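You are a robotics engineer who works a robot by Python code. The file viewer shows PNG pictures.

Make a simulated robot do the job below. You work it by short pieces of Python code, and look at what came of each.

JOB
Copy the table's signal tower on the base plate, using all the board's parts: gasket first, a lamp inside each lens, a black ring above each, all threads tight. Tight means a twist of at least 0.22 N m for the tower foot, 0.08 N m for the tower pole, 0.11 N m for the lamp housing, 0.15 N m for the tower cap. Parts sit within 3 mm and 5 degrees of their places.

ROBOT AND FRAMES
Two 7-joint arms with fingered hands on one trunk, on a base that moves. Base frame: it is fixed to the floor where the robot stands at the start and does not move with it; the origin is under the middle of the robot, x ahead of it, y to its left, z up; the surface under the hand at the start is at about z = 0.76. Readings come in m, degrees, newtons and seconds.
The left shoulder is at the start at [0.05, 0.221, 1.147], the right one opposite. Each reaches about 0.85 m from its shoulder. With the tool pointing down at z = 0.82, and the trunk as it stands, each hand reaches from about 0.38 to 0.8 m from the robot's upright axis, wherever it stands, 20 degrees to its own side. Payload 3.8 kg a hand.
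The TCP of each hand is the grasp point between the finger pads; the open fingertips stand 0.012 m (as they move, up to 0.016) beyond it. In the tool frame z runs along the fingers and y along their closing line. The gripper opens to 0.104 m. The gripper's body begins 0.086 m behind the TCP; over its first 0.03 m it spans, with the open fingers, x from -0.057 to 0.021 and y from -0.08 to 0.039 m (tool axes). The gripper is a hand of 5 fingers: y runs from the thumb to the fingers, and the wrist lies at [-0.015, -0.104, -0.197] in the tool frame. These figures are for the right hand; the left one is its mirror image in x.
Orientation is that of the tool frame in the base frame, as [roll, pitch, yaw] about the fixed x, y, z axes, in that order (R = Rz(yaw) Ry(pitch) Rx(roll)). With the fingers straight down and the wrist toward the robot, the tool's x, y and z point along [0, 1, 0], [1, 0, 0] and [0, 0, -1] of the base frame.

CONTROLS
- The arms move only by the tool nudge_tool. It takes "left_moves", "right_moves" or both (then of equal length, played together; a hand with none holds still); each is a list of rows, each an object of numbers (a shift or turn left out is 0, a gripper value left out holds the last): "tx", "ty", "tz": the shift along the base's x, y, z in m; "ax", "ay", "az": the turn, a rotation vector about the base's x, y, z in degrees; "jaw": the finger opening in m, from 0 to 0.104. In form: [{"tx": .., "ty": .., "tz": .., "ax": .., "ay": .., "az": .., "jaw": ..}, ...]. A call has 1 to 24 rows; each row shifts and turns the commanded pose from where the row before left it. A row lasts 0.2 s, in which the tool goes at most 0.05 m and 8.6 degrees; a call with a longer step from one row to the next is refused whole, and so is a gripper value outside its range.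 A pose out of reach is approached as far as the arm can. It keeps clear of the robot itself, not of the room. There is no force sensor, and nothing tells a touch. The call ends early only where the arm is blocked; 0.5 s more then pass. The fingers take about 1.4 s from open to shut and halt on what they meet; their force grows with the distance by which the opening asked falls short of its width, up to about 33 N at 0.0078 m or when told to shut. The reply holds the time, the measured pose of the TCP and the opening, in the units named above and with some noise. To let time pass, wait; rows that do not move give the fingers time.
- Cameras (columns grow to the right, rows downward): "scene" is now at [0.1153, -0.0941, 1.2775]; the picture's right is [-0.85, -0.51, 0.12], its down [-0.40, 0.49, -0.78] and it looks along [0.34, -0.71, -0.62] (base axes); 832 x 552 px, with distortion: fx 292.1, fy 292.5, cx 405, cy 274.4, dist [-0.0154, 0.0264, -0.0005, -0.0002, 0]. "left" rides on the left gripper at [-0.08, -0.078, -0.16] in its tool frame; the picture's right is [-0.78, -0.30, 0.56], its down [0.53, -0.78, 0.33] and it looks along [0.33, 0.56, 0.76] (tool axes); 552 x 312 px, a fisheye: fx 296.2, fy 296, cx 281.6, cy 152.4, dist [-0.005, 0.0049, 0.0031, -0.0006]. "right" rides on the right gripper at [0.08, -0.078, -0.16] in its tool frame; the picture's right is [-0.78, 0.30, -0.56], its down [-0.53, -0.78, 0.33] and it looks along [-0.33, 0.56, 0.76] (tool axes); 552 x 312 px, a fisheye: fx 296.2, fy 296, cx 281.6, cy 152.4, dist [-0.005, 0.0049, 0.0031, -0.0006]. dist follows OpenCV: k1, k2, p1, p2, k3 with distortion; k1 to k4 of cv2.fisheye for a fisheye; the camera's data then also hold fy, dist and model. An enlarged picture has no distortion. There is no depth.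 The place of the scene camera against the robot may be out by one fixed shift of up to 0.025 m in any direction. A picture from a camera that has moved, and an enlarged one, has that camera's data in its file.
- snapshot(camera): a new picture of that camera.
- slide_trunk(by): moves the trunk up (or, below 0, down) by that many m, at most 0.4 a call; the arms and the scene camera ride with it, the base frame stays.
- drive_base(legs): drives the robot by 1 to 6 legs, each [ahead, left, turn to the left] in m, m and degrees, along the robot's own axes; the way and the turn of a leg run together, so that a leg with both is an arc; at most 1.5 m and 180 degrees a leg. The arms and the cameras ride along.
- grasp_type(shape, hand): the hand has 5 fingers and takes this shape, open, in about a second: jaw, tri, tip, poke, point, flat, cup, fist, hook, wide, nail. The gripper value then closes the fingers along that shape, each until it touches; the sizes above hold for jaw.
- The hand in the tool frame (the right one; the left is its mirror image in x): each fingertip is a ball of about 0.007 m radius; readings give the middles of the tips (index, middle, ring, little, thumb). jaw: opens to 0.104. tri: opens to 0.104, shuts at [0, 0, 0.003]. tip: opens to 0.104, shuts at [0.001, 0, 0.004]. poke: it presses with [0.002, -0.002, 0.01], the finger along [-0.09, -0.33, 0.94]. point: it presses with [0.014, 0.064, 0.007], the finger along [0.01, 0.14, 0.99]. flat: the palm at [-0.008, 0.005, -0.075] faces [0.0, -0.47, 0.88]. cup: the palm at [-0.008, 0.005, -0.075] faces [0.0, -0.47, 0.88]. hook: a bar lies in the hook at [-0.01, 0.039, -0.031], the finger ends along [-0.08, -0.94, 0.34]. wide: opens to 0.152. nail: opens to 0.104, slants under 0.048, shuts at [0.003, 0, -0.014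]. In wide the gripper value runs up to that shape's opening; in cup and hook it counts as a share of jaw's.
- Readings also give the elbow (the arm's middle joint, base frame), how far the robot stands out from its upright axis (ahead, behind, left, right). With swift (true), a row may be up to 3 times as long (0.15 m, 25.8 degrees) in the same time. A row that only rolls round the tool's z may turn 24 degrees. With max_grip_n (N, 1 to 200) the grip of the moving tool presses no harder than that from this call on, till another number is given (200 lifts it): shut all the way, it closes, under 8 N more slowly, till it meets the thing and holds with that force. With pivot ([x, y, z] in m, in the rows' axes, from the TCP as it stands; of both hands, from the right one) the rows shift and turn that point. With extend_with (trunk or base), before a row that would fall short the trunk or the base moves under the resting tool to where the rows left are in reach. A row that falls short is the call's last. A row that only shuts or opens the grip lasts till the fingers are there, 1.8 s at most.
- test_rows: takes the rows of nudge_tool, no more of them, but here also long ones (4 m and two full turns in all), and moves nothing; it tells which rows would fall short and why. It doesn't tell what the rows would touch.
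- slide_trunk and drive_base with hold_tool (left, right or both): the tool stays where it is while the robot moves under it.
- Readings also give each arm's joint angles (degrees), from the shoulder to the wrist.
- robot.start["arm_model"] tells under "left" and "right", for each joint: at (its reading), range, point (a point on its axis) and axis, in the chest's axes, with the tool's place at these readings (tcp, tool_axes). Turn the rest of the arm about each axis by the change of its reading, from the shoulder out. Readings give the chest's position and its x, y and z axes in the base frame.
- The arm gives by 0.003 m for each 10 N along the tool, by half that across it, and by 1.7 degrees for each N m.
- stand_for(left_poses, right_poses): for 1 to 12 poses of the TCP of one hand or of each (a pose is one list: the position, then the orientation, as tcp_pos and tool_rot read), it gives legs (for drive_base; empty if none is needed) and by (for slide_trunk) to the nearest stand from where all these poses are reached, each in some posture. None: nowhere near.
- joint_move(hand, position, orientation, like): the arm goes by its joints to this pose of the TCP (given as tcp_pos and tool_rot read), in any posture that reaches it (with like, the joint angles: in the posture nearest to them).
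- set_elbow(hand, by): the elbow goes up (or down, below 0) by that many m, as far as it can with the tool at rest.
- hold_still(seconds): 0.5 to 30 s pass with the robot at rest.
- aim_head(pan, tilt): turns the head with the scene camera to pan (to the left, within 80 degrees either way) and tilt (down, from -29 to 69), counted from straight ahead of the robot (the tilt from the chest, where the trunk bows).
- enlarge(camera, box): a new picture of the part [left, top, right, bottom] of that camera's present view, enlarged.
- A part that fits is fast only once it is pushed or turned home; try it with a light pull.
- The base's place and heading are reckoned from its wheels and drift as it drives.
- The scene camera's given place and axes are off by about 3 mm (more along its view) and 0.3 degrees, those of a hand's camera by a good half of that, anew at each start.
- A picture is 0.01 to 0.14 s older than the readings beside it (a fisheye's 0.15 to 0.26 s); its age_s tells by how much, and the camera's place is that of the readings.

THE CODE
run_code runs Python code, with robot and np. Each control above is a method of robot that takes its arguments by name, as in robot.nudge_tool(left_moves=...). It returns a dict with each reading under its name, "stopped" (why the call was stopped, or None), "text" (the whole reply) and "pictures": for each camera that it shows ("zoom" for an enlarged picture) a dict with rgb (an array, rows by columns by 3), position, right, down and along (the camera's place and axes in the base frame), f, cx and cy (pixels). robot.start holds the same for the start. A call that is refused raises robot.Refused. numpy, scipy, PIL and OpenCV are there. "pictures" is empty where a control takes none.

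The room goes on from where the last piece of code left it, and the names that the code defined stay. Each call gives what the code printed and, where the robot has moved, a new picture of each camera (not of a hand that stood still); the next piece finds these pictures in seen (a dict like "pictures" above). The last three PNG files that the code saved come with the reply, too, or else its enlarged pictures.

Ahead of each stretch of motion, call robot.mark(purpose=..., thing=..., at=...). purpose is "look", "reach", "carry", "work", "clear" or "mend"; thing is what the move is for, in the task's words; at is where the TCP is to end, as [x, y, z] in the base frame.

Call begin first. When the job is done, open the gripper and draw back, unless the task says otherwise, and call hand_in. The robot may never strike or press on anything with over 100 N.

Request:
begin()

```text
The code runs in /workdir/runs/start0.
time: 0.0
left_tcp_pos: [0.4238, -0.0809, 1.0886]
left_tool_rot: [-180.0, 0.0, 89.9]
left_finger_gap: 0.104
left_shape: jaw
left_fingertips: [[-0.0059, 0.0579, 0.004], [0.0112, 0.0588, 0.004], [0.0272, 0.0604, 0.0004], [0.0431, 0.0568, -0.0188], [0.0002, -0.0598, 0.0021]]
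left_joint angles: [96.3, 7.5, -65.1, 107.2, 55.0, -115.2, 82.9]
left_elbow: [0.342, 0.2346, 1.1481]
right_tcp_pos: [0.3274, -0.4984, 1.0573]
right_tool_rot: [180.0, 0.0, 90.0]
right_finger_gap: 0.1037
right_shape: jaw
right_fingertips: [[0.006, 0.0581, 0.0036], [-0.0113, 0.0588, 0.0039], [-0.0285, 0.0584, 0.0002], [-0.0432, 0.0572, -0.0188], [0.0004, -0.0589, 0.002]]
right_joint angles: [-6.3, 53.0, 64.5, 121.5, 74.2, -107.1, -2.7]
right_elbow: [0.0266, -0.4725, 0.9953]
trunk travel left (down, up): [-0.225, 0.231]
robot x, y, heading: [-0.0028, -0.0005, -0.2]
stands out: [0.499, 0.347, 0.346, 0.561]
chest position: [0.0108, -0.0002, 1.1523]
chest axes: [[0.99, 0.0, -0.141], [0.0, 1.0, 0.0001], [0.141, -0.0001, 0.99]]
head pan, tilt: [-59.4, 34.3]
at 0 s; pictures: scene, right, left
```

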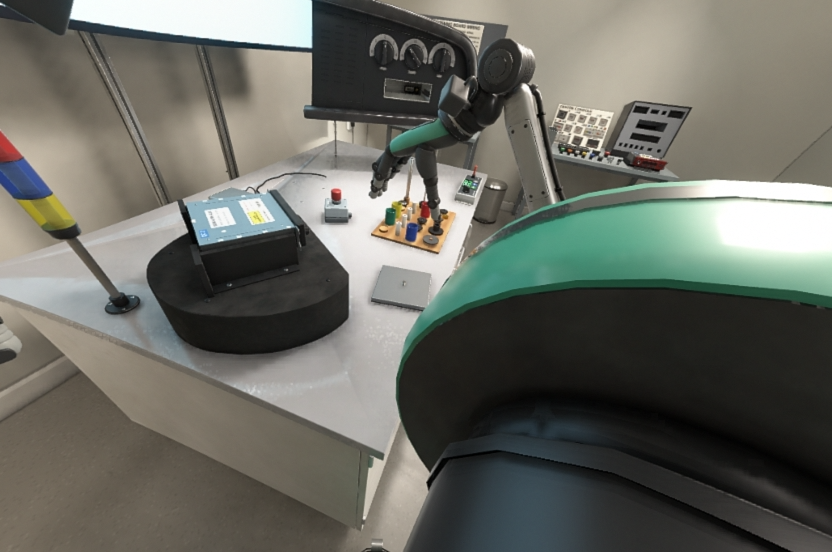

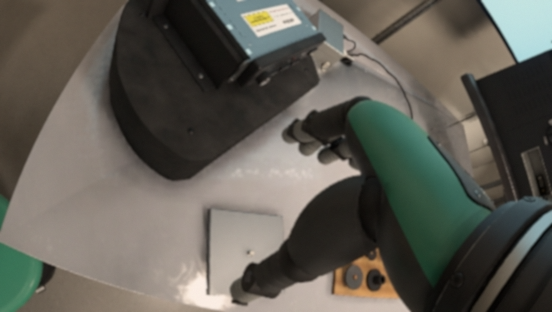

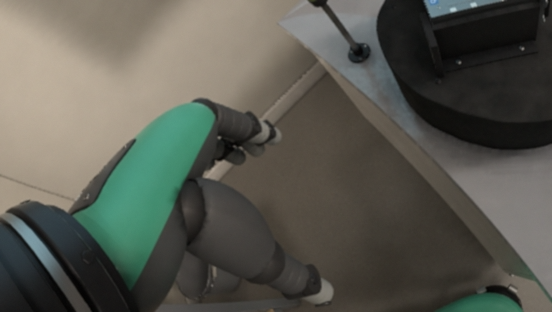

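```python
import numpy as np, cv2, os
from PIL import Image
print(robot.start.keys())
print(robot.start['arm_model'])
for k,v in robot.start['pictures'].items():
    print(k,{a:b for a,b in v.items() if a!='rgb'})
r=robot.enlarge(camera='scene',box=[360,160,470,260])
print(r['text'])
print({a:b for a,b in r['pictures']['zoom'].items() if a!='rgb'}, r['pictures']['zoom']['rgb'].shape)
z1=r['pictures']['zoom']
r=robot.enlarge(camera='scene',box=[0,110,200,330])
z2=r['pictures']['zoom']
r=robot.enlarge(camera='scene',box=[350,240,460,330])
z3=r['pictures']['zoom']
```

```text
dict_keys(['stopped', 'text', 'time', 'left_tcp_pos', 'left_tool_rot', 'left_finger_gap', 'left_shape', 'left_fingertips', 'left_joint angles', 'left_elbow', 'right_tcp_pos', 'right_tool_rot', 'right_finger_gap', 'right_shape', 'right_fingertips', 'right_joint angles', 'right_elbow', 'trunk travel left (down, up)', 'robot x, y, heading', 'stands out', 'chest position', 'chest axes', 'head pan, tilt', 'pictures', 'arm_model'])
{'left': {'at': [96.27, 7.54, -65.15, 107.16, 55.0, -115.17, 82.88], 'range': [[-66.0, 170.0], [-23.0, 147.0], [-147.0, 147.0], [2.0, 144.0], [-164.0, 164.0], [-115.0, 115.0], [-172.0, 172.0]], 'point': [[0.0397, 0.1522, 0.0002], [0.0397, 0.2213, 0.0002], [0.1261, 0.2328, 0.0097], [0.3296, 0.233, 0.0446], [0.3349, 0.1346, 0.0913], [0.2855, -0.0657, 0.176], [0.3244, -0.0657, 0.1371]], 'axis': [[0.0, -1.0, 0.0001], [-0.1094, 0.0001, 0.994], [-0.9854, -0.1313, -0.1084], [0.1541, -0.4167, -0.8959], [0.2216, 0.8982, -0.3797], [-0.7004, -0.1243, -0.7028], [-0.7083, -0.0003, 0.7059]], 'slides': [False, False, False, False, False, False, False], 'tcp': [0.4166, -0.0807, -0.0046], 'tool_axes': [[-0.0005, 1.0, 0.0], [0.99, 0.0005, 0.1408], [0.1408, 0.0, -0.99]]}, 'right': {'at': [-6.26, 53.02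, 64.48, 121.54, 74.2, -107.06, -2.68], 'range': [[-66.0, 170.0], [-23.0, 147.0], [-147.0, 147.0], [2.0, 144.0], [-164.0, 164.0], [-115.0, 115.0], [-172.0, 172.0]], 'point': [[0.0397, -0.1519, 0.0003], [0.0397, -0.2209, 0.0003], [0.034, -0.2909, -0.0521], [0.0356, -0.4703, -0.1545], [0.0907, -0.5035, -0.0665], [0.1947, -0.5135, 0.1306], [0.2336, -0.5135, 0.0917]], 'axis': [[0.0, -1.0, 0.0001], [-0.9941, 0.0, 0.1088], [-0.0655, -0.7989, -0.5979], [-0.8596, -0.2591, 0.4404], [0.4662, -0.0447, 0.8836], [-0.0328, -0.9989, -0.0333], [0.7084, 0.0003, -0.7058]], 'slides': [False, False, False, False, False, False, False], 'tcp': [0.3259, -0.4984, -0.05], 'tool_axes': [[-0.0002, 1.0, 0.0002], [0.99, 0.0002, 0.141], [0.141, 0.0002, -0.99]]}}
scene {'position': array([ 0.1153, -0.0941,  1.2775]), 'right': array([-0.8522, -0.5089,  0.1213]), 'down': array([-0.4005,  0.4854, -0.7771]), 'along': array([ 0.3366, -0.7109, -0.6175]), 'f': 292.1, 'cx': 405.0, 'cy': 274.4, 'fy': 292.5, 'dist': array([-0.0154,  0.0264, -0.0005, -0.0002,  0.    ]), 'model': 'radial', 'age_s': 0.051}
right {'position': array([ 0.2487, -0.42  ,  1.2162]), 'right': array([ 0.296 , -0.7761,  0.5568]), 'down': array([-0.7774, -0.5345, -0.3317]), 'along': array([ 0.5551, -0.3346, -0.7615]), 'f': 296.2, 'cx': 281.6, 'cy': 152.4, 'fy': 296.0, 'dist': array([-0.005 ,  0.0049,  0.0031, -0.0006]), 'model': 'fisheye', 'age_s': 0.21}
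left {'position': array([ 0.346 , -0.1612,  1.2479]), 'right': array([-0.2957, -0.7767, -0.5562]), 'down': array([-0.7775,  0.5339, -0.3322]), 'along': array([ 0.555 ,  0.3342, -0.7618]), 'f': 296.2, 'cx': 281.6, 'cy': 152.4, 'fy': 296.0, 'dist': array([-0.005 ,  0.0049,  0.0031, -0.0006]), 'model': 'fisheye', 'age_s': 0.245}
5.50 times; it has an f, cx and cy of its own
{'position': array([ 0.1153, -0.0941,  1.2775]), 'right': array([-0.8522, -0.5089,  0.1213]), 'down': array([-0.4005,  0.4854, -0.7771]), 'along': array([ 0.3366, -0.7109, -0.6175]), 'f': 1607.4, 'cx': 360.7, 'cy': 629.6, 'age_s': 0.051} (550, 832, 3)
at 0 s; pictures: 002_zoom.png, 003_zoom.png, 004_zoom.png
```

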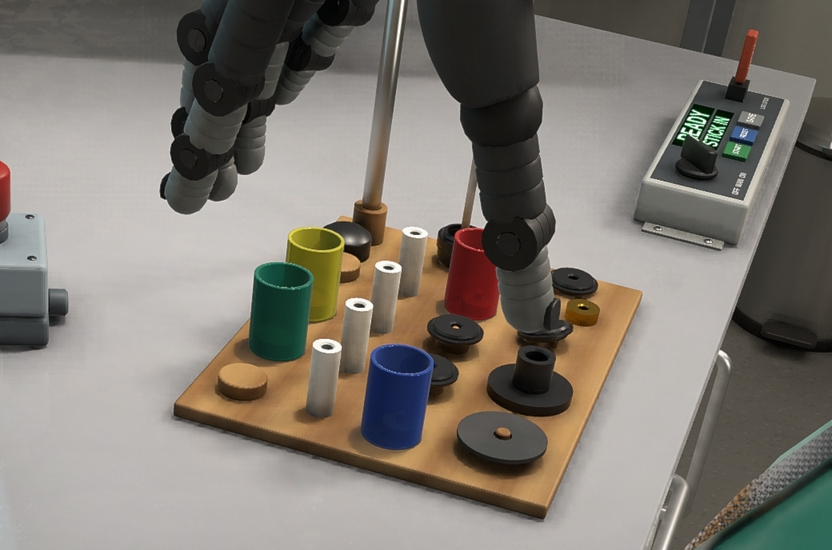

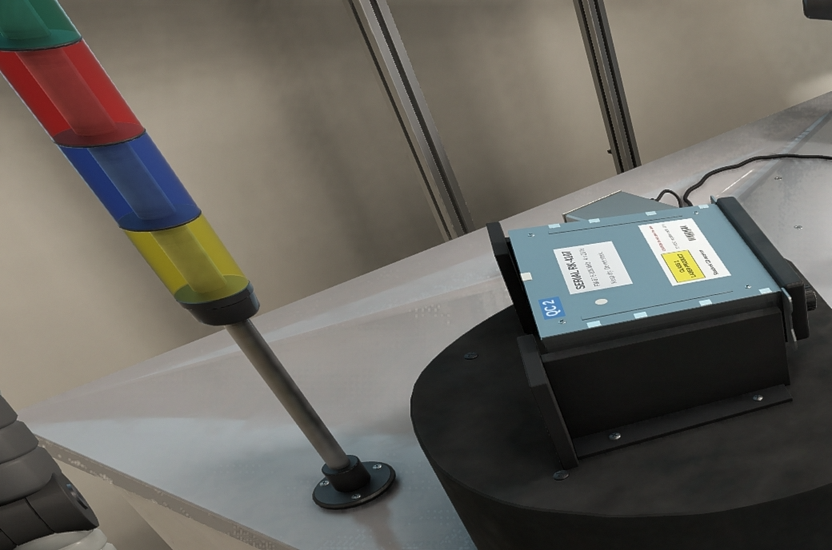

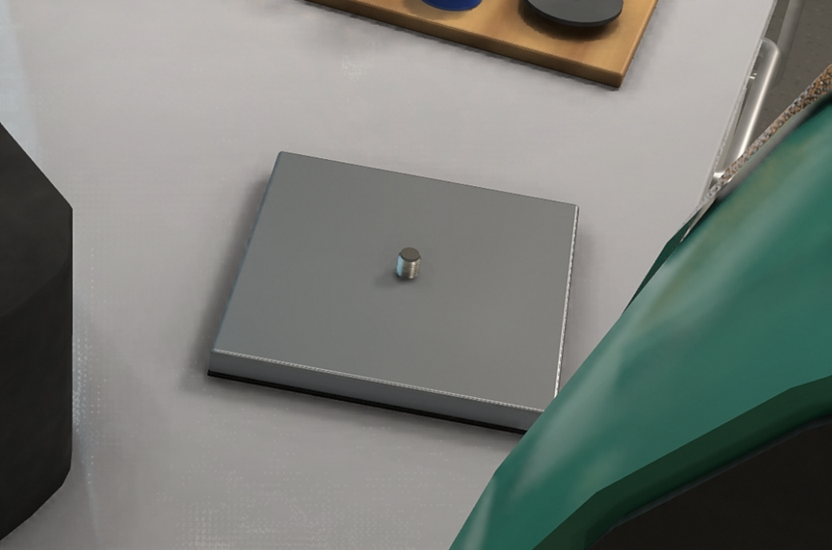

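```python
def ray(p,u,v):
    f=p['f']; fy=p.get('fy',f)
    if 'dist' in p and p.get('model'):
        K=np.array([[f,0,p['cx']],[0,fy,p['cy']],[0,0,1.]])
        pt=np.array([[[u,v]]],float)
        if p['model']=='fisheye':
            x,y=cv2.fisheye.undistortPoints(pt,K,np.array(p['dist'],float).reshape(4,1))[0,0]
        else:
            x,y=cv2.undistortPoints(pt,K,np.array(p['dist'],float))[0,0]
    else:
        x=(u-p['cx'])/f; y=(v-p['cy'])/fy
    d=x*np.array(p['right'])+y*np.array(p['down'])+np.array(p['along'])
    return np.array(p['position'],float), d/np.linalg.norm(d)
def onz(p,u,v,z):
    o,d=ray(p,u,v); return o+d*(z-o[2])/d[2]
def proj(p,X):
    X=np.atleast_2d(np.array(X,float))-np.array(p['position'])
    c=np.stack([X@np.array(p['right']),X@np.array(p['down']),X@np.array(p['along'])],1)
    f=p['f']; fy=p.get('fy',f)
    K=np.array([[f,0,p['cx']],[0,fy,p['cy']],[0,0,1.]])
    if 'dist' in p and p.get('model'):
        if p['model']=='fisheye':
            uv=cv2.fisheye.projectPoints(c.reshape(-1,1,3),np.zeros(3),np.zeros(3),K,np.array(p['dist'],float).reshape(4,1))[0].reshape(-1,2)
        else:
            uv=cv2.projectPoints(c,np.zeros(3),np.zeros(3),K,np.array(p['dist'],float))[0].reshape(-1,2)
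    else:
        uv=np.stack([f*c[:,0]/c[:,2]+p['cx'],fy*c[:,1]/c[:,2]+p['cy']],1)
    return uv
def tri(obs):
    A=np.zeros((3,3));b=np.zeros(3);R=[]
    for p,u,v in obs:
        o,d=ray(p,u,v); M=np.eye(3)-np.outer(d,d); A+=M;b+=M@o;R.append((o,M))
    X=np.linalg.solve(A,b)
    return X,[float(np.linalg.norm(M@(X-o))) for o,M in R]
np.set_printoptions(precision=4,suppress=True,linewidth=160)
S0=robot.start['pictures']['scene'];R0=robot.start['pictures']['right'];L0=robot.start['pictures']['left']
for n,(u,v) in dict(corner=(383,456),far=(487,175),farleft=(335,141),left=(0,296),tower=(122,304),estop=(337,220),blk1=(240,352),blk2=(348,318),blk3=(165,300),ctl=(465,203)).items():
    print(n,onz(S0,u,v,0.76))
for n,(u,v) in dict(b1=(175,416),b2=(544,518),b3=(642,303)).items(): print(n,onz(z1,u,v,0.76))
for n,(u,v) in dict(p1=(208,375),p2=(520,433)).items(): print(n,onz(z3,u,v,0.76))
for n,(u,v) in dict(p1=(212,350),p2=(553,412),p3=(579,206),p4=(280,152),stud=(408,275)).items(): print(n,onz(z3,u,v,0.777))
print(tri([(z3,409,254),(R0,250,251)]))
r=robot.enlarge(camera='right',box=[190,190,400,312]); zr=r['pictures']['zoom']
r=robot.enlarge(camera='left',box=[260,0,460,112]); zl=r['pictures']['zoom']
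```

```text
corner [ 0.1859 -0.2667  0.76  ]
far [ 0.4937 -1.748   0.76  ]
farleft [ 1.3998 -1.5319  0.76  ]
left [ 1.0042 -0.0983  0.76  ]
tower [ 0.8253 -0.2046  0.76  ]
estop [ 0.7449 -0.7991  0.76  ]
blk1 [ 0.5282 -0.2644  0.76  ]
blk2 [ 0.4183 -0.4625  0.76  ]
blk3 [ 0.7746 -0.2596  0.76  ]
ctl [ 0.4484 -1.2946  0.76  ]
b1 [ 0.5936 -0.7961  0.76  ]
b2 [ 0.3669 -0.8497  0.76  ]
b3 [ 0.4327 -1.1549  0.76  ]
p1 [ 0.4087 -0.5407  0.76  ]
p2 [ 0.2886 -0.5917  0.76  ]
p1 [ 0.4063 -0.5387  0.777 ]
p2 [ 0.2777 -0.594   0.777 ]
p3 [ 0.3302 -0.7221  0.777 ]
p4 [ 0.4602 -0.6667  0.777 ]
stud [ 0.3676 -0.6294  0.777 ]
(array([ 0.3588, -0.6091,  0.807 ]), [0.0002725905946246102, 0.00027259059462456786])
at 0 s; pictures: 005_zoom.png, 006_zoom.png
```

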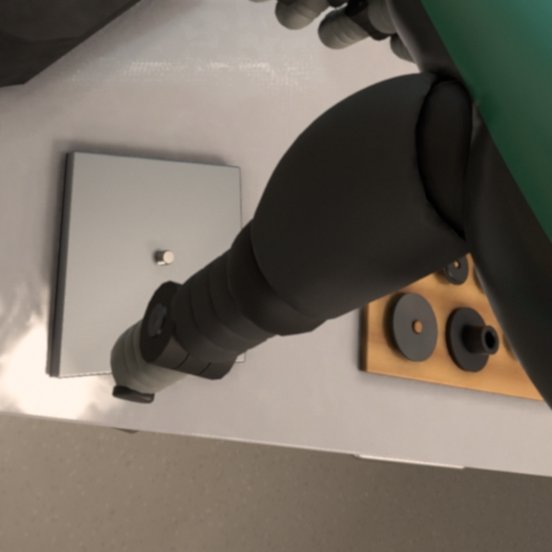

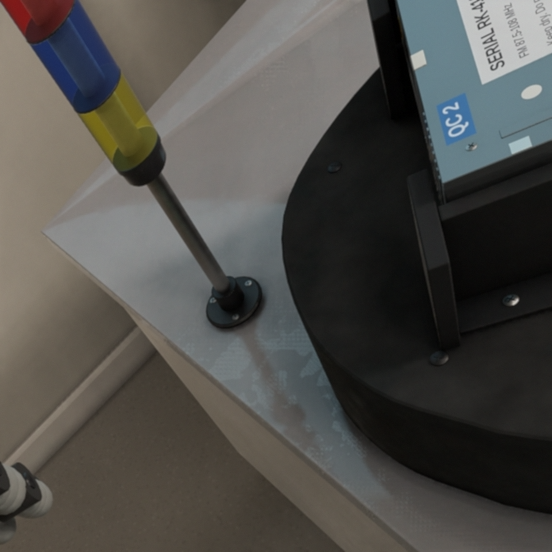

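```python
r=robot.enlarge(camera='scene',box=[395,185,460,250]); za=r['pictures']['zoom']
im=cv2.resize(za['rgb'][:,150:700],None,fx=2,fy=2,interpolation=cv2.INTER_CUBIC)
Image.fromarray(im).save('a.png')
r=robot.enlarge(camera='right',box=[320,230,420,312]); zb=r['pictures']['zoom']
Image.fromarray(zb['rgb']).save('b.png')
r=robot.enlarge(camera='scene',box=[360,100,520,240]); zc=r['pictures']['zoom']
Image.fromarray(zc['rgb']).save('c.png')
```

```text
at 0 s; pictures: a.png, b.png, c.png
```

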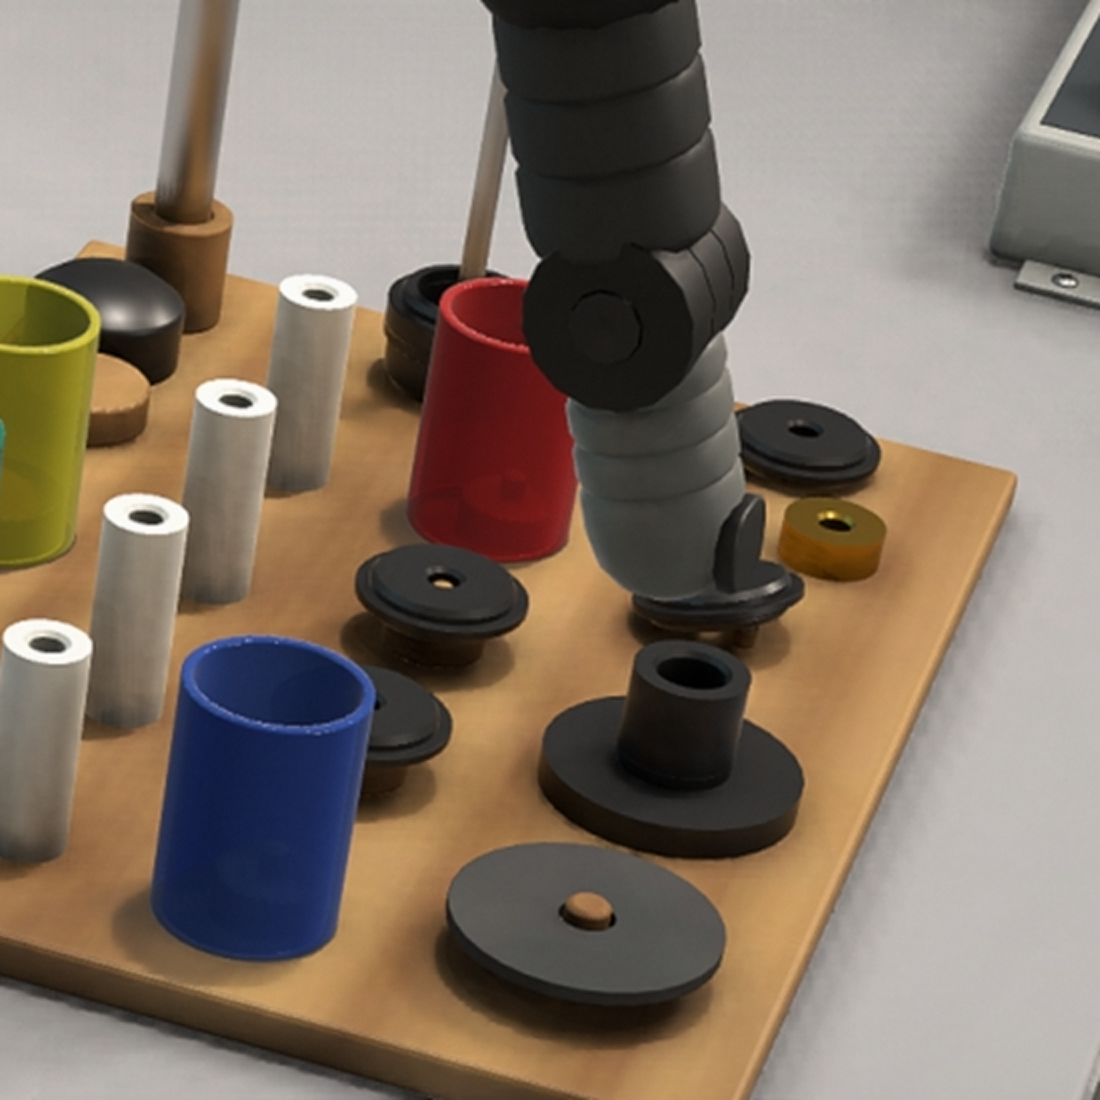

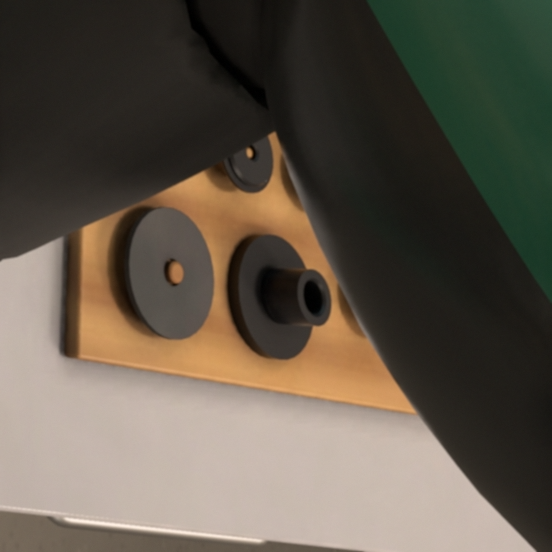

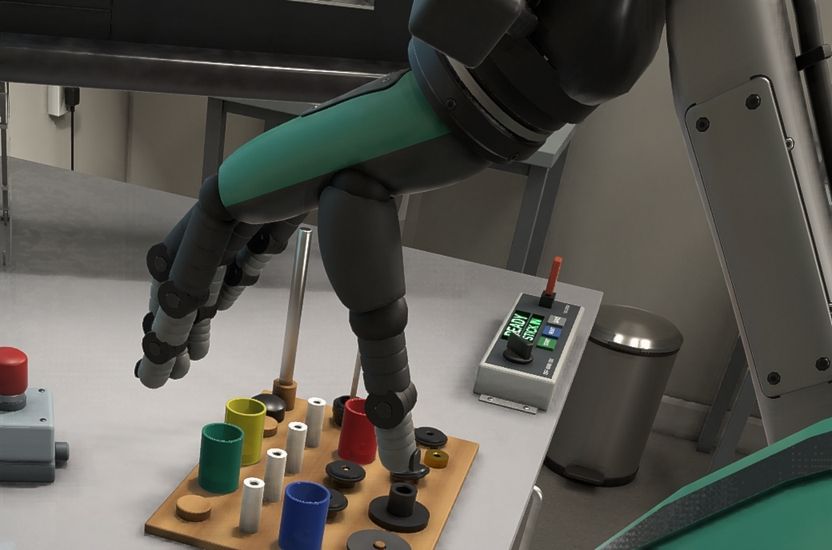

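```python
def za_(u,v): return (za,u/2+150-0.25,v/2-0.25)
print('peg',tri([za_(589,908),(zb,177,272)]))
print('foot top',tri([za_(692,671),(zb,315,297)]))
print('ring peg',tri([za_(375,712),(zb,250,153)]))
print('board corner',tri([(z1,545,507),(zb,79,357)]))
print('plate c',tri([(z3,280,152),(zr,241,167)]),tri([(z3,212,350),(zr,74,153)]),tri([(z3,579,206),(zr,245,361)]))
print('plate low',tri([(z3,208,375),(zr,66,152)]))
print('stud',tri([(z3,409,254),(zr,167,257)]))
print('tower foot screws',tri([(z2,377,466),(zl,248,283)]),tri([(z2,354,496),(zl,236,318)]))
print('table corner',tri([(z2,18,421),(zl,43,232)]))
```

```text
peg (array([ 0.3995, -0.8447,  0.807 ]), [0.0012371296766411043, 0.0012371296766411372])
foot top (array([ 0.4128, -0.9084,  0.8256]), [0.0012145849397818356, 0.0012145849397817447])
ring peg (array([ 0.4644, -0.8782,  0.8088]), [0.000984552054511112, 0.0009845520545110388])
board corner (array([ 0.354 , -0.812 ,  0.7933]), [0.0011633998043924952, 0.0011633998043924859])
plate c (array([ 0.4505, -0.6552,  0.7872]), [0.0024441850587245597, 0.002444185058724585]) (array([ 0.3978, -0.5308,  0.7864]), [0.002882509939282454, 0.0028825099392823916]) (array([ 0.3229, -0.7024,  0.7929]), [0.0005787021509673875, 0.0005787021509674306])
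plate low (array([ 0.399 , -0.529 ,  0.7739]), [0.0017937400089895017, 0.0017937400089896075])
stud (array([ 0.3598, -0.6148,  0.8022]), [0.0017898194207424303, 0.0017898194207423238])
tower foot screws (array([ 0.7713, -0.218 ,  0.8045]), [0.0028694550906433252, 0.0028694550906432983]) (array([ 0.7464, -0.1928,  0.806 ]), [0.0037808351176071998, 0.003780835117607265])
table corner (array([ 1.063 , -0.0851,  0.7828]), [0.0017418980525263897, 0.0017418980525265183])
at 0 s; pictures: none, as the robot has not moved
```

```python
from scipy.spatial.transform import Rotation as Rot
from scipy.optimize import least_squares
AM=robot.start['arm_model']
def rodr(a,t):
    a=np.asarray(a,float); K=np.array([[0,-a[2],a[1]],[a[2],0,-a[0]],[-a[1],a[0],0]])
    return np.eye(3)+np.sin(t)*K+(1-np.cos(t))*K@K
for h in AM:
    m=AM[h]; m['P']=np.array(m['point']); A=np.array(m['axis']); m['A']=A/np.linalg.norm(A,axis=1)[:,None]
    m['R0']=Rot.from_matrix(np.array(m['tool_axes']).T).as_matrix(); m['rng']=np.array(m['range']); m['q0']=np.array(m['at'])
def fk(h,q,full=False):
    m=AM[h]; R=np.eye(3); t=np.zeros(3); pts=[];ax=[]
    for i in range(7):
        pts.append(R@m['P'][i]+t); ax.append(R@m['A'][i])
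        Ri=rodr(m['A'][i],np.radians(q[i]-m['q0'][i]))
        t=R@(m['P'][i]-Ri@m['P'][i])+t; R=R@Ri
    p=R@np.array(m['tcp'])+t; Rt=R@m['R0']
    return (p,Rt,np.array(pts),np.array(ax)) if full else (p,Rt)
def ik(h,p,R,q,it=60,mid=0.02):
    m=AM[h]; q=np.array(q,float); lo,hi=m['rng'][:,0]+1,m['rng'][:,1]-1
    for k in range(it):
        pp,RR,P,A=fk(h,q,True)
        e=np.r_[p-pp,0.3*Rot.from_matrix(R@RR.T).as_rotvec()]
        J=np.vstack([np.cross(A,pp-P).T,0.3*A.T])
        w=np.ones(7)
        for _ in range(2):
            Jw=J*w; Ji=Jw.T@np.linalg.inv(Jw@Jw.T+1e-4*np.eye(6))
            x=(q-(lo+hi)/2)/((hi-lo)/2)
            g=-mid*x**5*(1 if k<it-8 else 0)*5
            dq=w*(Ji@e+(np.eye(7)-Ji@Jw)@g)
            bad=((q<=lo+1e-6)&(dq<0))|((q>=hi-1e-6)&(dq>0))
            if not bad.any(): break
            w[bad]=0
        s=np.abs(dq).max()
        if s>0.4: dq*=0.4/s
        q=np.clip(q+np.degrees(dq),lo,hi)
    pp,RR=fk(h,q)
    return q,np.linalg.norm(p-pp),np.degrees(Rot.from_matrix(R@RR.T).magnitude())
def Rz(d): return rodr([0,0,1],np.radians(d))
def Rx(d): return rodr([1,0,0],np.radians(d))
def Ry(d): return rodr([0,1,0],np.radians(d))
RD=np.array([[0,1,0],[1,0,0],[0,0,-1.]]).T
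print(fk('right',AM['right']['at'],True)[2])
print('edge from right cam',[onz(R0,u,v,0.76) for u,v in [(0,243),(100,279),(200,306)]], onz(zb,0,510,0.76),onz(zb,490,548,0.76))
for z in (0.15,0.25,0.35):
    print(z,'base',onz(R0,40,280,z),onz(R0,5,200,z),onz(L0,500,287,z),onz(S0,376,541,z))
print('floor edge',onz(S0,362,530,0),onz(S0,131,421,0))
print(robot.test_rows(right_moves=[dict(tz=0.01)]))
```

```text
[[ 0.0397 -0.1519  0.0003]
 [ 0.0397 -0.2209  0.0003]
 [ 0.034  -0.2909 -0.0521]
 [ 0.0356 -0.4703 -0.1545]
 [ 0.0907 -0.5035 -0.0665]
 [ 0.1947 -0.5135  0.1306]
 [ 0.2336 -0.5135  0.0917]]
edge from right cam [array([ 0.1835, -0.2746,  0.76  ]), array([ 0.2209, -0.4293,  0.76  ]), array([ 0.2506, -0.5841,  0.76  ])] [ 0.2953 -0.8167  0.76  ] [ 0.3684 -1.1392  0.76  ]
0.15 base [ 0.0713 -0.2611  0.15  ] [ 0.2269 -0.0199  0.15  ] [ 0.1867 -0.2431  0.15  ] [ 0.1636 -0.28    0.15  ]
0.25 base [ 0.088 -0.276  0.25 ] [ 0.2289 -0.0574  0.25  ] [ 0.2012 -0.2357  0.25  ] [ 0.1593 -0.2635  0.25  ]
0.35 base [ 0.1046 -0.2909  0.35  ] [ 0.231  -0.0949  0.35  ] [ 0.2157 -0.2282  0.35  ] [ 0.155 -0.247  0.35 ]
floor edge [ 0.2248 -0.3018  0.    ] [ 1.1775 -0.0948  0.    ]
{'stopped': None, 'text': 'every row is in reach\nright fingertips at the last pose, as now bent (base frame): [[0.385, -0.493, 1.064], [0.386, -0.51, 1.063], [0.386, -0.527, 1.067], [0.384, -0.542, 1.086], [0.268, -0.499, 1.065]]', 'every row is in reach': '', 'right fingertips at the last pose, as now bent (base frame)': [[0.385, -0.493, 1.064], [0.386, -0.51, 1.063], [0.386, -0.527, 1.067], [0.384, -0.542, 1.086], [0.268, -0.499, 1.065]], 'pictures': {}}
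at 0 s; pictures: scene
```

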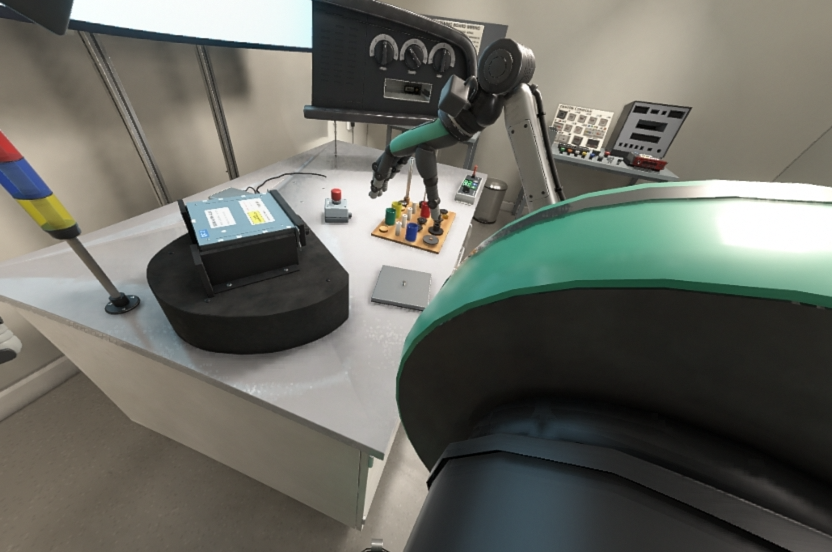

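```python
CH_R=np.array(robot.start['chest axes']).T; CH_P=np.array(robot.start['chest position'])
def Rtool(yaw,tilt,h='right'):
    return Rz(yaw)@Rx(tilt if h=='right' else -tilt)@RD
seeds={'right':[[-6,53,64,121,74,-107,-3],[40,30,20,90,0,-30,0],[60,70,60,80,60,-60,-30],[30,20,0,80,-60,20,30]]}
def feas(h,p,R,dz,chp=None,chr_=None):
    chp=CH_P+[0,0,dz] if chp is None else chp; chr_=CH_R if chr_ is None else chr_
    pc=chr_.T@(np.array(p)-chp); Rc=chr_.T@R
    for s in seeds[h]:
        q,ep,er=ik(h,pc,Rc,s,it=40)
        if ep<0.002 and er<1: return q
    return None
import time
t=time.time()
for name,p in [('plate low',[0.52,0.05,0.80]),('tower mid',[0.52,0.05,1.05]),('top',[0.52,0.05,1.30]),('b front',[0.52,-0.2,0.80]),('b back',[0.69,-0.2,0.80]),('b backR',[0.69,-0.42,0.80])]:
  for dz in (0,0.12):
    for tilt in (0,45):
        s=''.join('#' if feas('right',p,Rtool(y,tilt),dz) is not None else '.' for y in range(-120,151,30))
        print(name,dz,tilt,s)
print(time.time()-t)
```

```text
plate low 0 0 .########.
plate low 0 45 .######...
plate low 0.12 0 ..######..
plate low 0.12 45 .#####....
tower mid 0 0 ..#.######
tower mid 0 45 ..#####...
tower mid 0.12 0 .#.#######
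tower mid 0.12 45 ..#####...
top 0 0 ...#####..
top 0 45 .#.####...
top 0.12 0 ..#######.
top 0.12 45 ...####...
b front 0 0 ##########
b front 0 45 #######...
b front 0.12 0 #########.
b front 0.12 45 ######....
b back 0 0 ..#####...
b back 0 45 .####.....
b back 0.12 0 ...###....
b back 0.12 45 .###......
b backR 0 0 ..###.....
b backR 0 45 ####......
b backR 0.12 0 ..........
b backR 0.12 45 .##.......
30.919616222381592
at 0 s; pictures: none, as the robot has not moved
```

```python
robot.mark(purpose='reach',thing="the base plate and the board's parts",at=[0.32,-1.23,1.057])
r=robot.drive_base(legs=[[-0.262,-0.035,12.2],[0,-0.765,0]])
print(r['text'])
r=robot.aim_head(pan=0,tilt=28)
print(r['text'])
```

```text
time: 6.3
left_tcp_pos: [0.343, -0.7891, 1.0895]
left_tool_rot: [-179.9, -0.1, 102.4]
left_finger_gap: 0.104
left_shape: jaw
left_fingertips: [[-0.0059, 0.0579, 0.004], [0.0112, 0.0588, 0.004], [0.0272, 0.0604, 0.0004], [0.0431, 0.0568, -0.0188], [0.0002, -0.0598, 0.0021]]
left_joint angles: [96.3, 7.5, -65.2, 107.1, 55.0, -115.2, 82.9]
left_elbow: [0.1956, -0.5011, 1.1515]
right_tcp_pos: [0.3375, -1.2177, 1.0551]
right_tool_rot: [-179.9, -0.1, 102.2]
right_finger_gap: 0.1037
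right_shape: jaw
right_fingertips: [[0.006, 0.0581, 0.0036], [-0.0113, 0.0588, 0.0039], [-0.0285, 0.0584, 0.0002], [-0.0432, 0.0572, -0.0188], [0.0004, -0.0589, 0.002]]
right_joint angles: [-6.2, 53.0, 64.4, 121.5, 74.2, -107.1, -2.7]
right_elbow: [0.0334, -1.2545, 0.9944]
trunk travel left (down, up): [-0.225, 0.231]
robot x, y, heading: [-0.0877, -0.8013, 12.3]
stands out: [0.499, 0.375, 0.357, 0.563]
chest position: [-0.079, -0.7984, 1.1519]
chest axes: [[0.9672, 0.2111, -0.141], [-0.213, 0.977, 0.0012], [0.138, 0.0289, 0.99]]
head pan, tilt: [-59.4, 34.3]
time: 8.0
left_tcp_pos: [0.3416, -0.7877, 1.0887]
left_tool_rot: [-179.9, 0.0, 102.4]
left_finger_gap: 0.104
left_shape: jaw
left_fingertips: [[-0.0059, 0.0579, 0.004], [0.0112, 0.0588, 0.004], [0.0272, 0.0604, 0.0004], [0.0431, 0.0568, -0.0188], [0.0002, -0.0598, 0.0021]]
left_joint angles: [96.3, 7.5, -65.2, 107.1, 55.0, -115.2, 82.9]
left_elbow: [0.1956, -0.5011, 1.1515]
right_tcp_pos: [0.3358, -1.2169, 1.0566]
right_tool_rot: [-179.9, 0.0, 102.2]
right_finger_gap: 0.1037
right_shape: jaw
right_fingertips: [[0.006, 0.0581, 0.0036], [-0.0113, 0.0588, 0.0039], [-0.0285, 0.0584, 0.0002], [-0.0432, 0.0572, -0.0188], [0.0004, -0.0589, 0.002]]
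right_joint angles: [-6.3, 53.0, 64.4, 121.5, 74.2, -107.0, -2.7]
right_elbow: [0.0334, -1.2545, 0.9944]
trunk travel left (down, up): [-0.225, 0.231]
robot x, y, heading: [-0.0877, -0.8011, 12.3]
stands out: [0.499, 0.375, 0.358, 0.561]
chest position: [-0.078, -0.7965, 1.1512]
chest axes: [[0.9673, 0.2109, -0.141], [-0.213, 0.977, 0.0002], [0.1378, 0.0299, 0.99]]
head pan, tilt: [-0.1, 28.0]
at 8 s; pictures: scene, right, left
```

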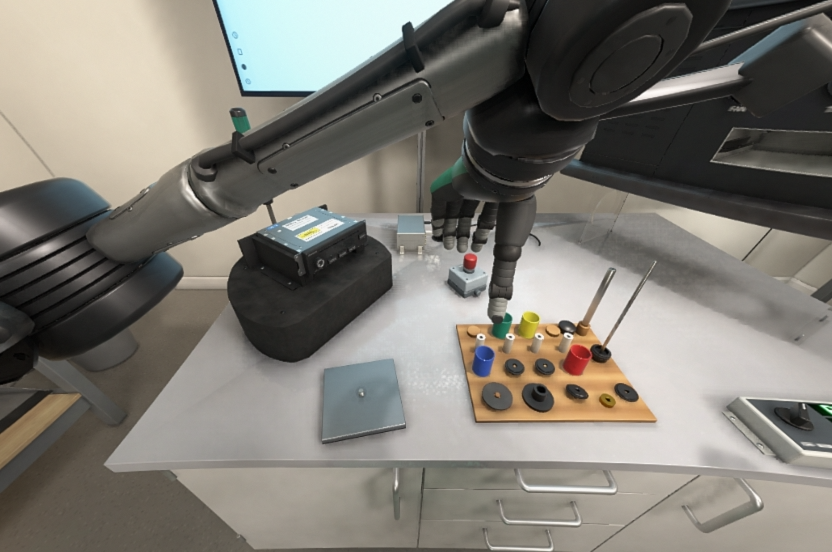

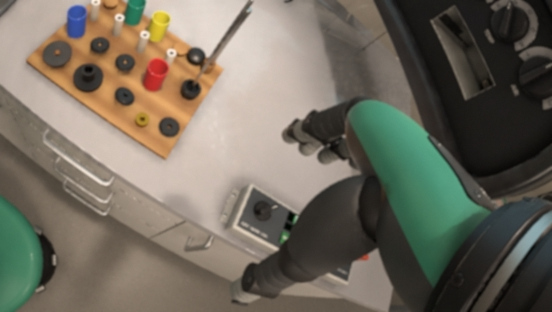

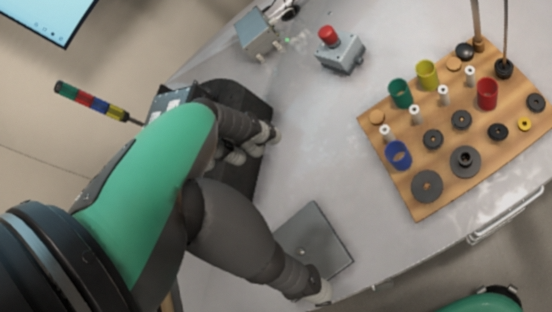

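```python
P1=dict(seen)
def Z(cam,box,name=None):
    r=robot.enlarge(camera=cam,box=[int(round(b)) for b in box]); z=r['pictures']['zoom']
    if name: Image.fromarray(z['rgb']).save(name+'.png')
    return z
s1=Z('scene',[450,250,670,430],'s1'); r1=Z('right',[20,0,260,165],'r1'); l1=Z('left',[350,0,552,225],'l1')
for z in (s1,r1,l1): print({a:b for a,b in z.items() if a!='rgb'},z['rgb'].shape)
```

```text
{'position': array([ 0.0812, -0.7627,  1.2816]), 'right': array([ 0.2113, -0.9774,  0.0001]), 'down': array([-0.5753, -0.1245, -0.8084]), 'along': array([ 0.7902,  0.1708, -0.5886]), 'f': 892.1, 'cx': -55.6, 'cy': 74.3, 'age_s': 0.022} (550, 832, 3)
{'position': array([ 0.2431, -1.1566,  1.216 ]), 'right': array([ 0.4548, -0.6952,  0.5566]), 'down': array([-0.6444, -0.6883, -0.3332]), 'along': array([ 0.6148, -0.2072, -0.7611]), 'f': 414.7, 'cx': 582.1, 'cy': 433.5, 'age_s': 0.214} (552, 552, 3)
{'position': array([ 0.2836, -0.8835,  1.2484]), 'right': array([-0.1244, -0.821 , -0.5571]), 'down': array([-0.8734,  0.357 , -0.3312]), 'along': array([ 0.4709,  0.4454, -0.7615]), 'f': 437.5, 'cx': -103.8, 'cy': 382.3, 'age_s': 0.216} (552, 552, 3)
at 8 s; pictures: s1.png, r1.png, l1.png
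```

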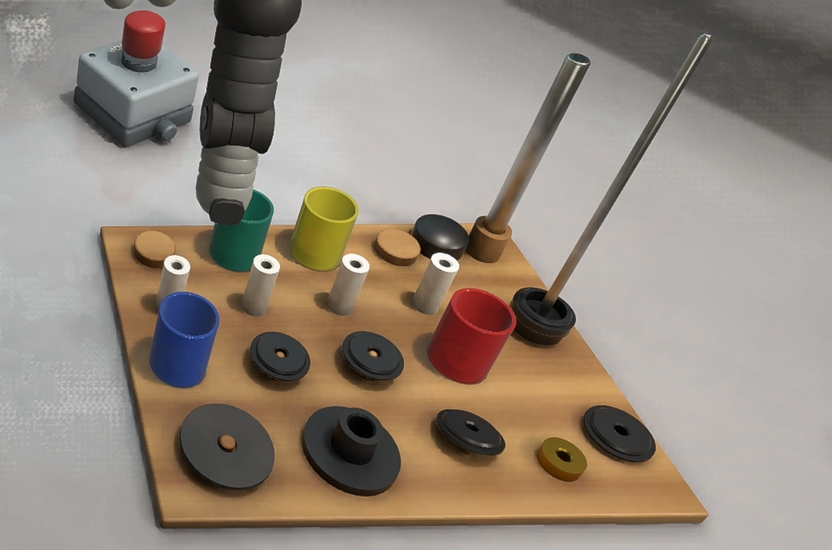

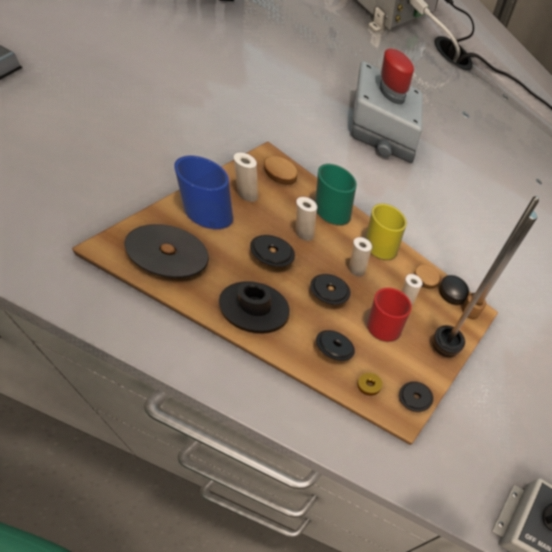

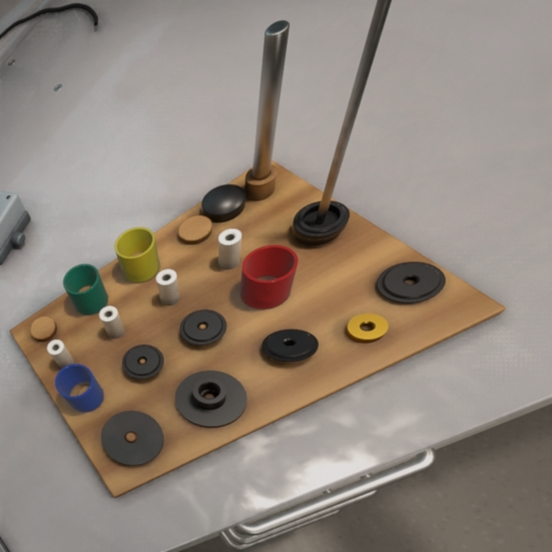

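```python
l2=Z('left',[45,60,150,145],'l2'); s2=Z('scene',[200,95,300,175],'s2'); s3=Z('scene',[310,350,420,450],'s3')
```

```text
at 8 s; pictures: l2.png, s2.png, s3.png
```

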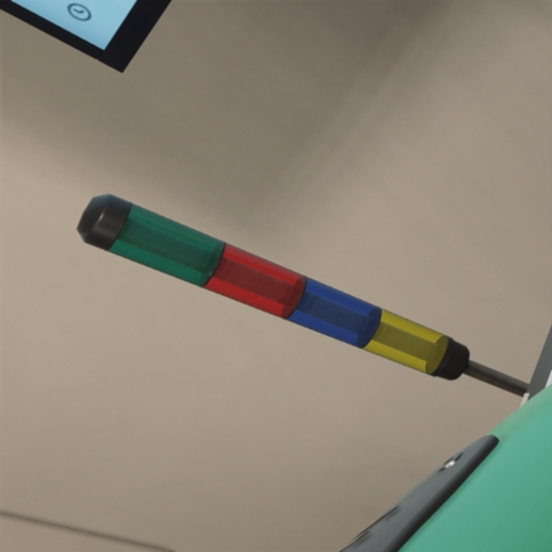

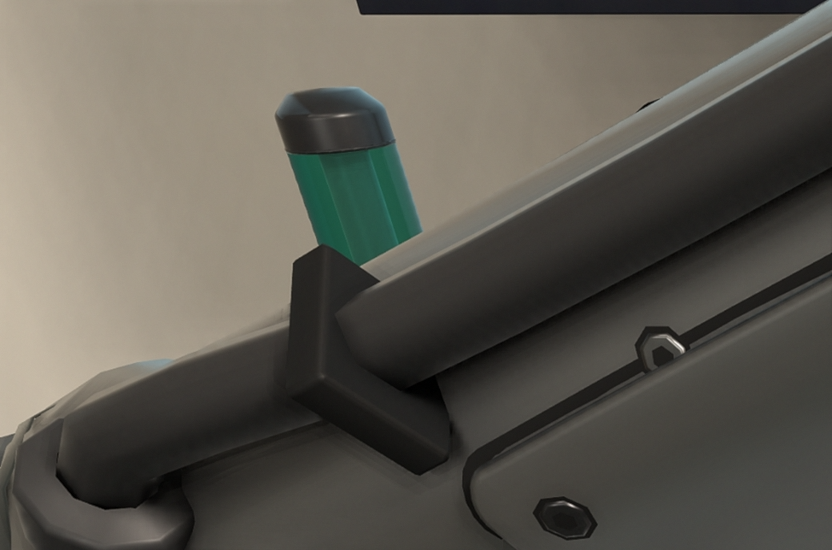

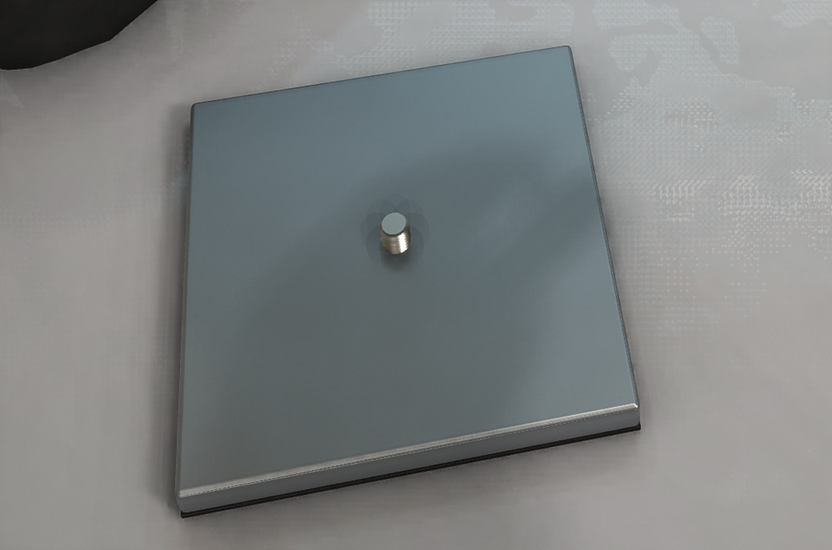

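```python
sa=Z('scene',[555,345,645,415]); 
Image.fromarray(cv2.resize(sa['rgb'],None,fx=1.6,fy=1.6,interpolation=cv2.INTER_CUBIC)).save('sa.png')
ra=Z('right',[105,70,185,145]); la=Z('left',[475,85,552,150])
Image.fromarray(cv2.resize(ra['rgb'],None,fx=2,fy=2,interpolation=cv2.INTER_CUBIC)).save('ra.png')
Image.fromarray(cv2.resize(la['rgb'],None,fx=2,fy=2,interpolation=cv2.INTER_CUBIC)).save('la.png')
```

```text
at 8 s; pictures: sa.png, ra.png, la.png
```

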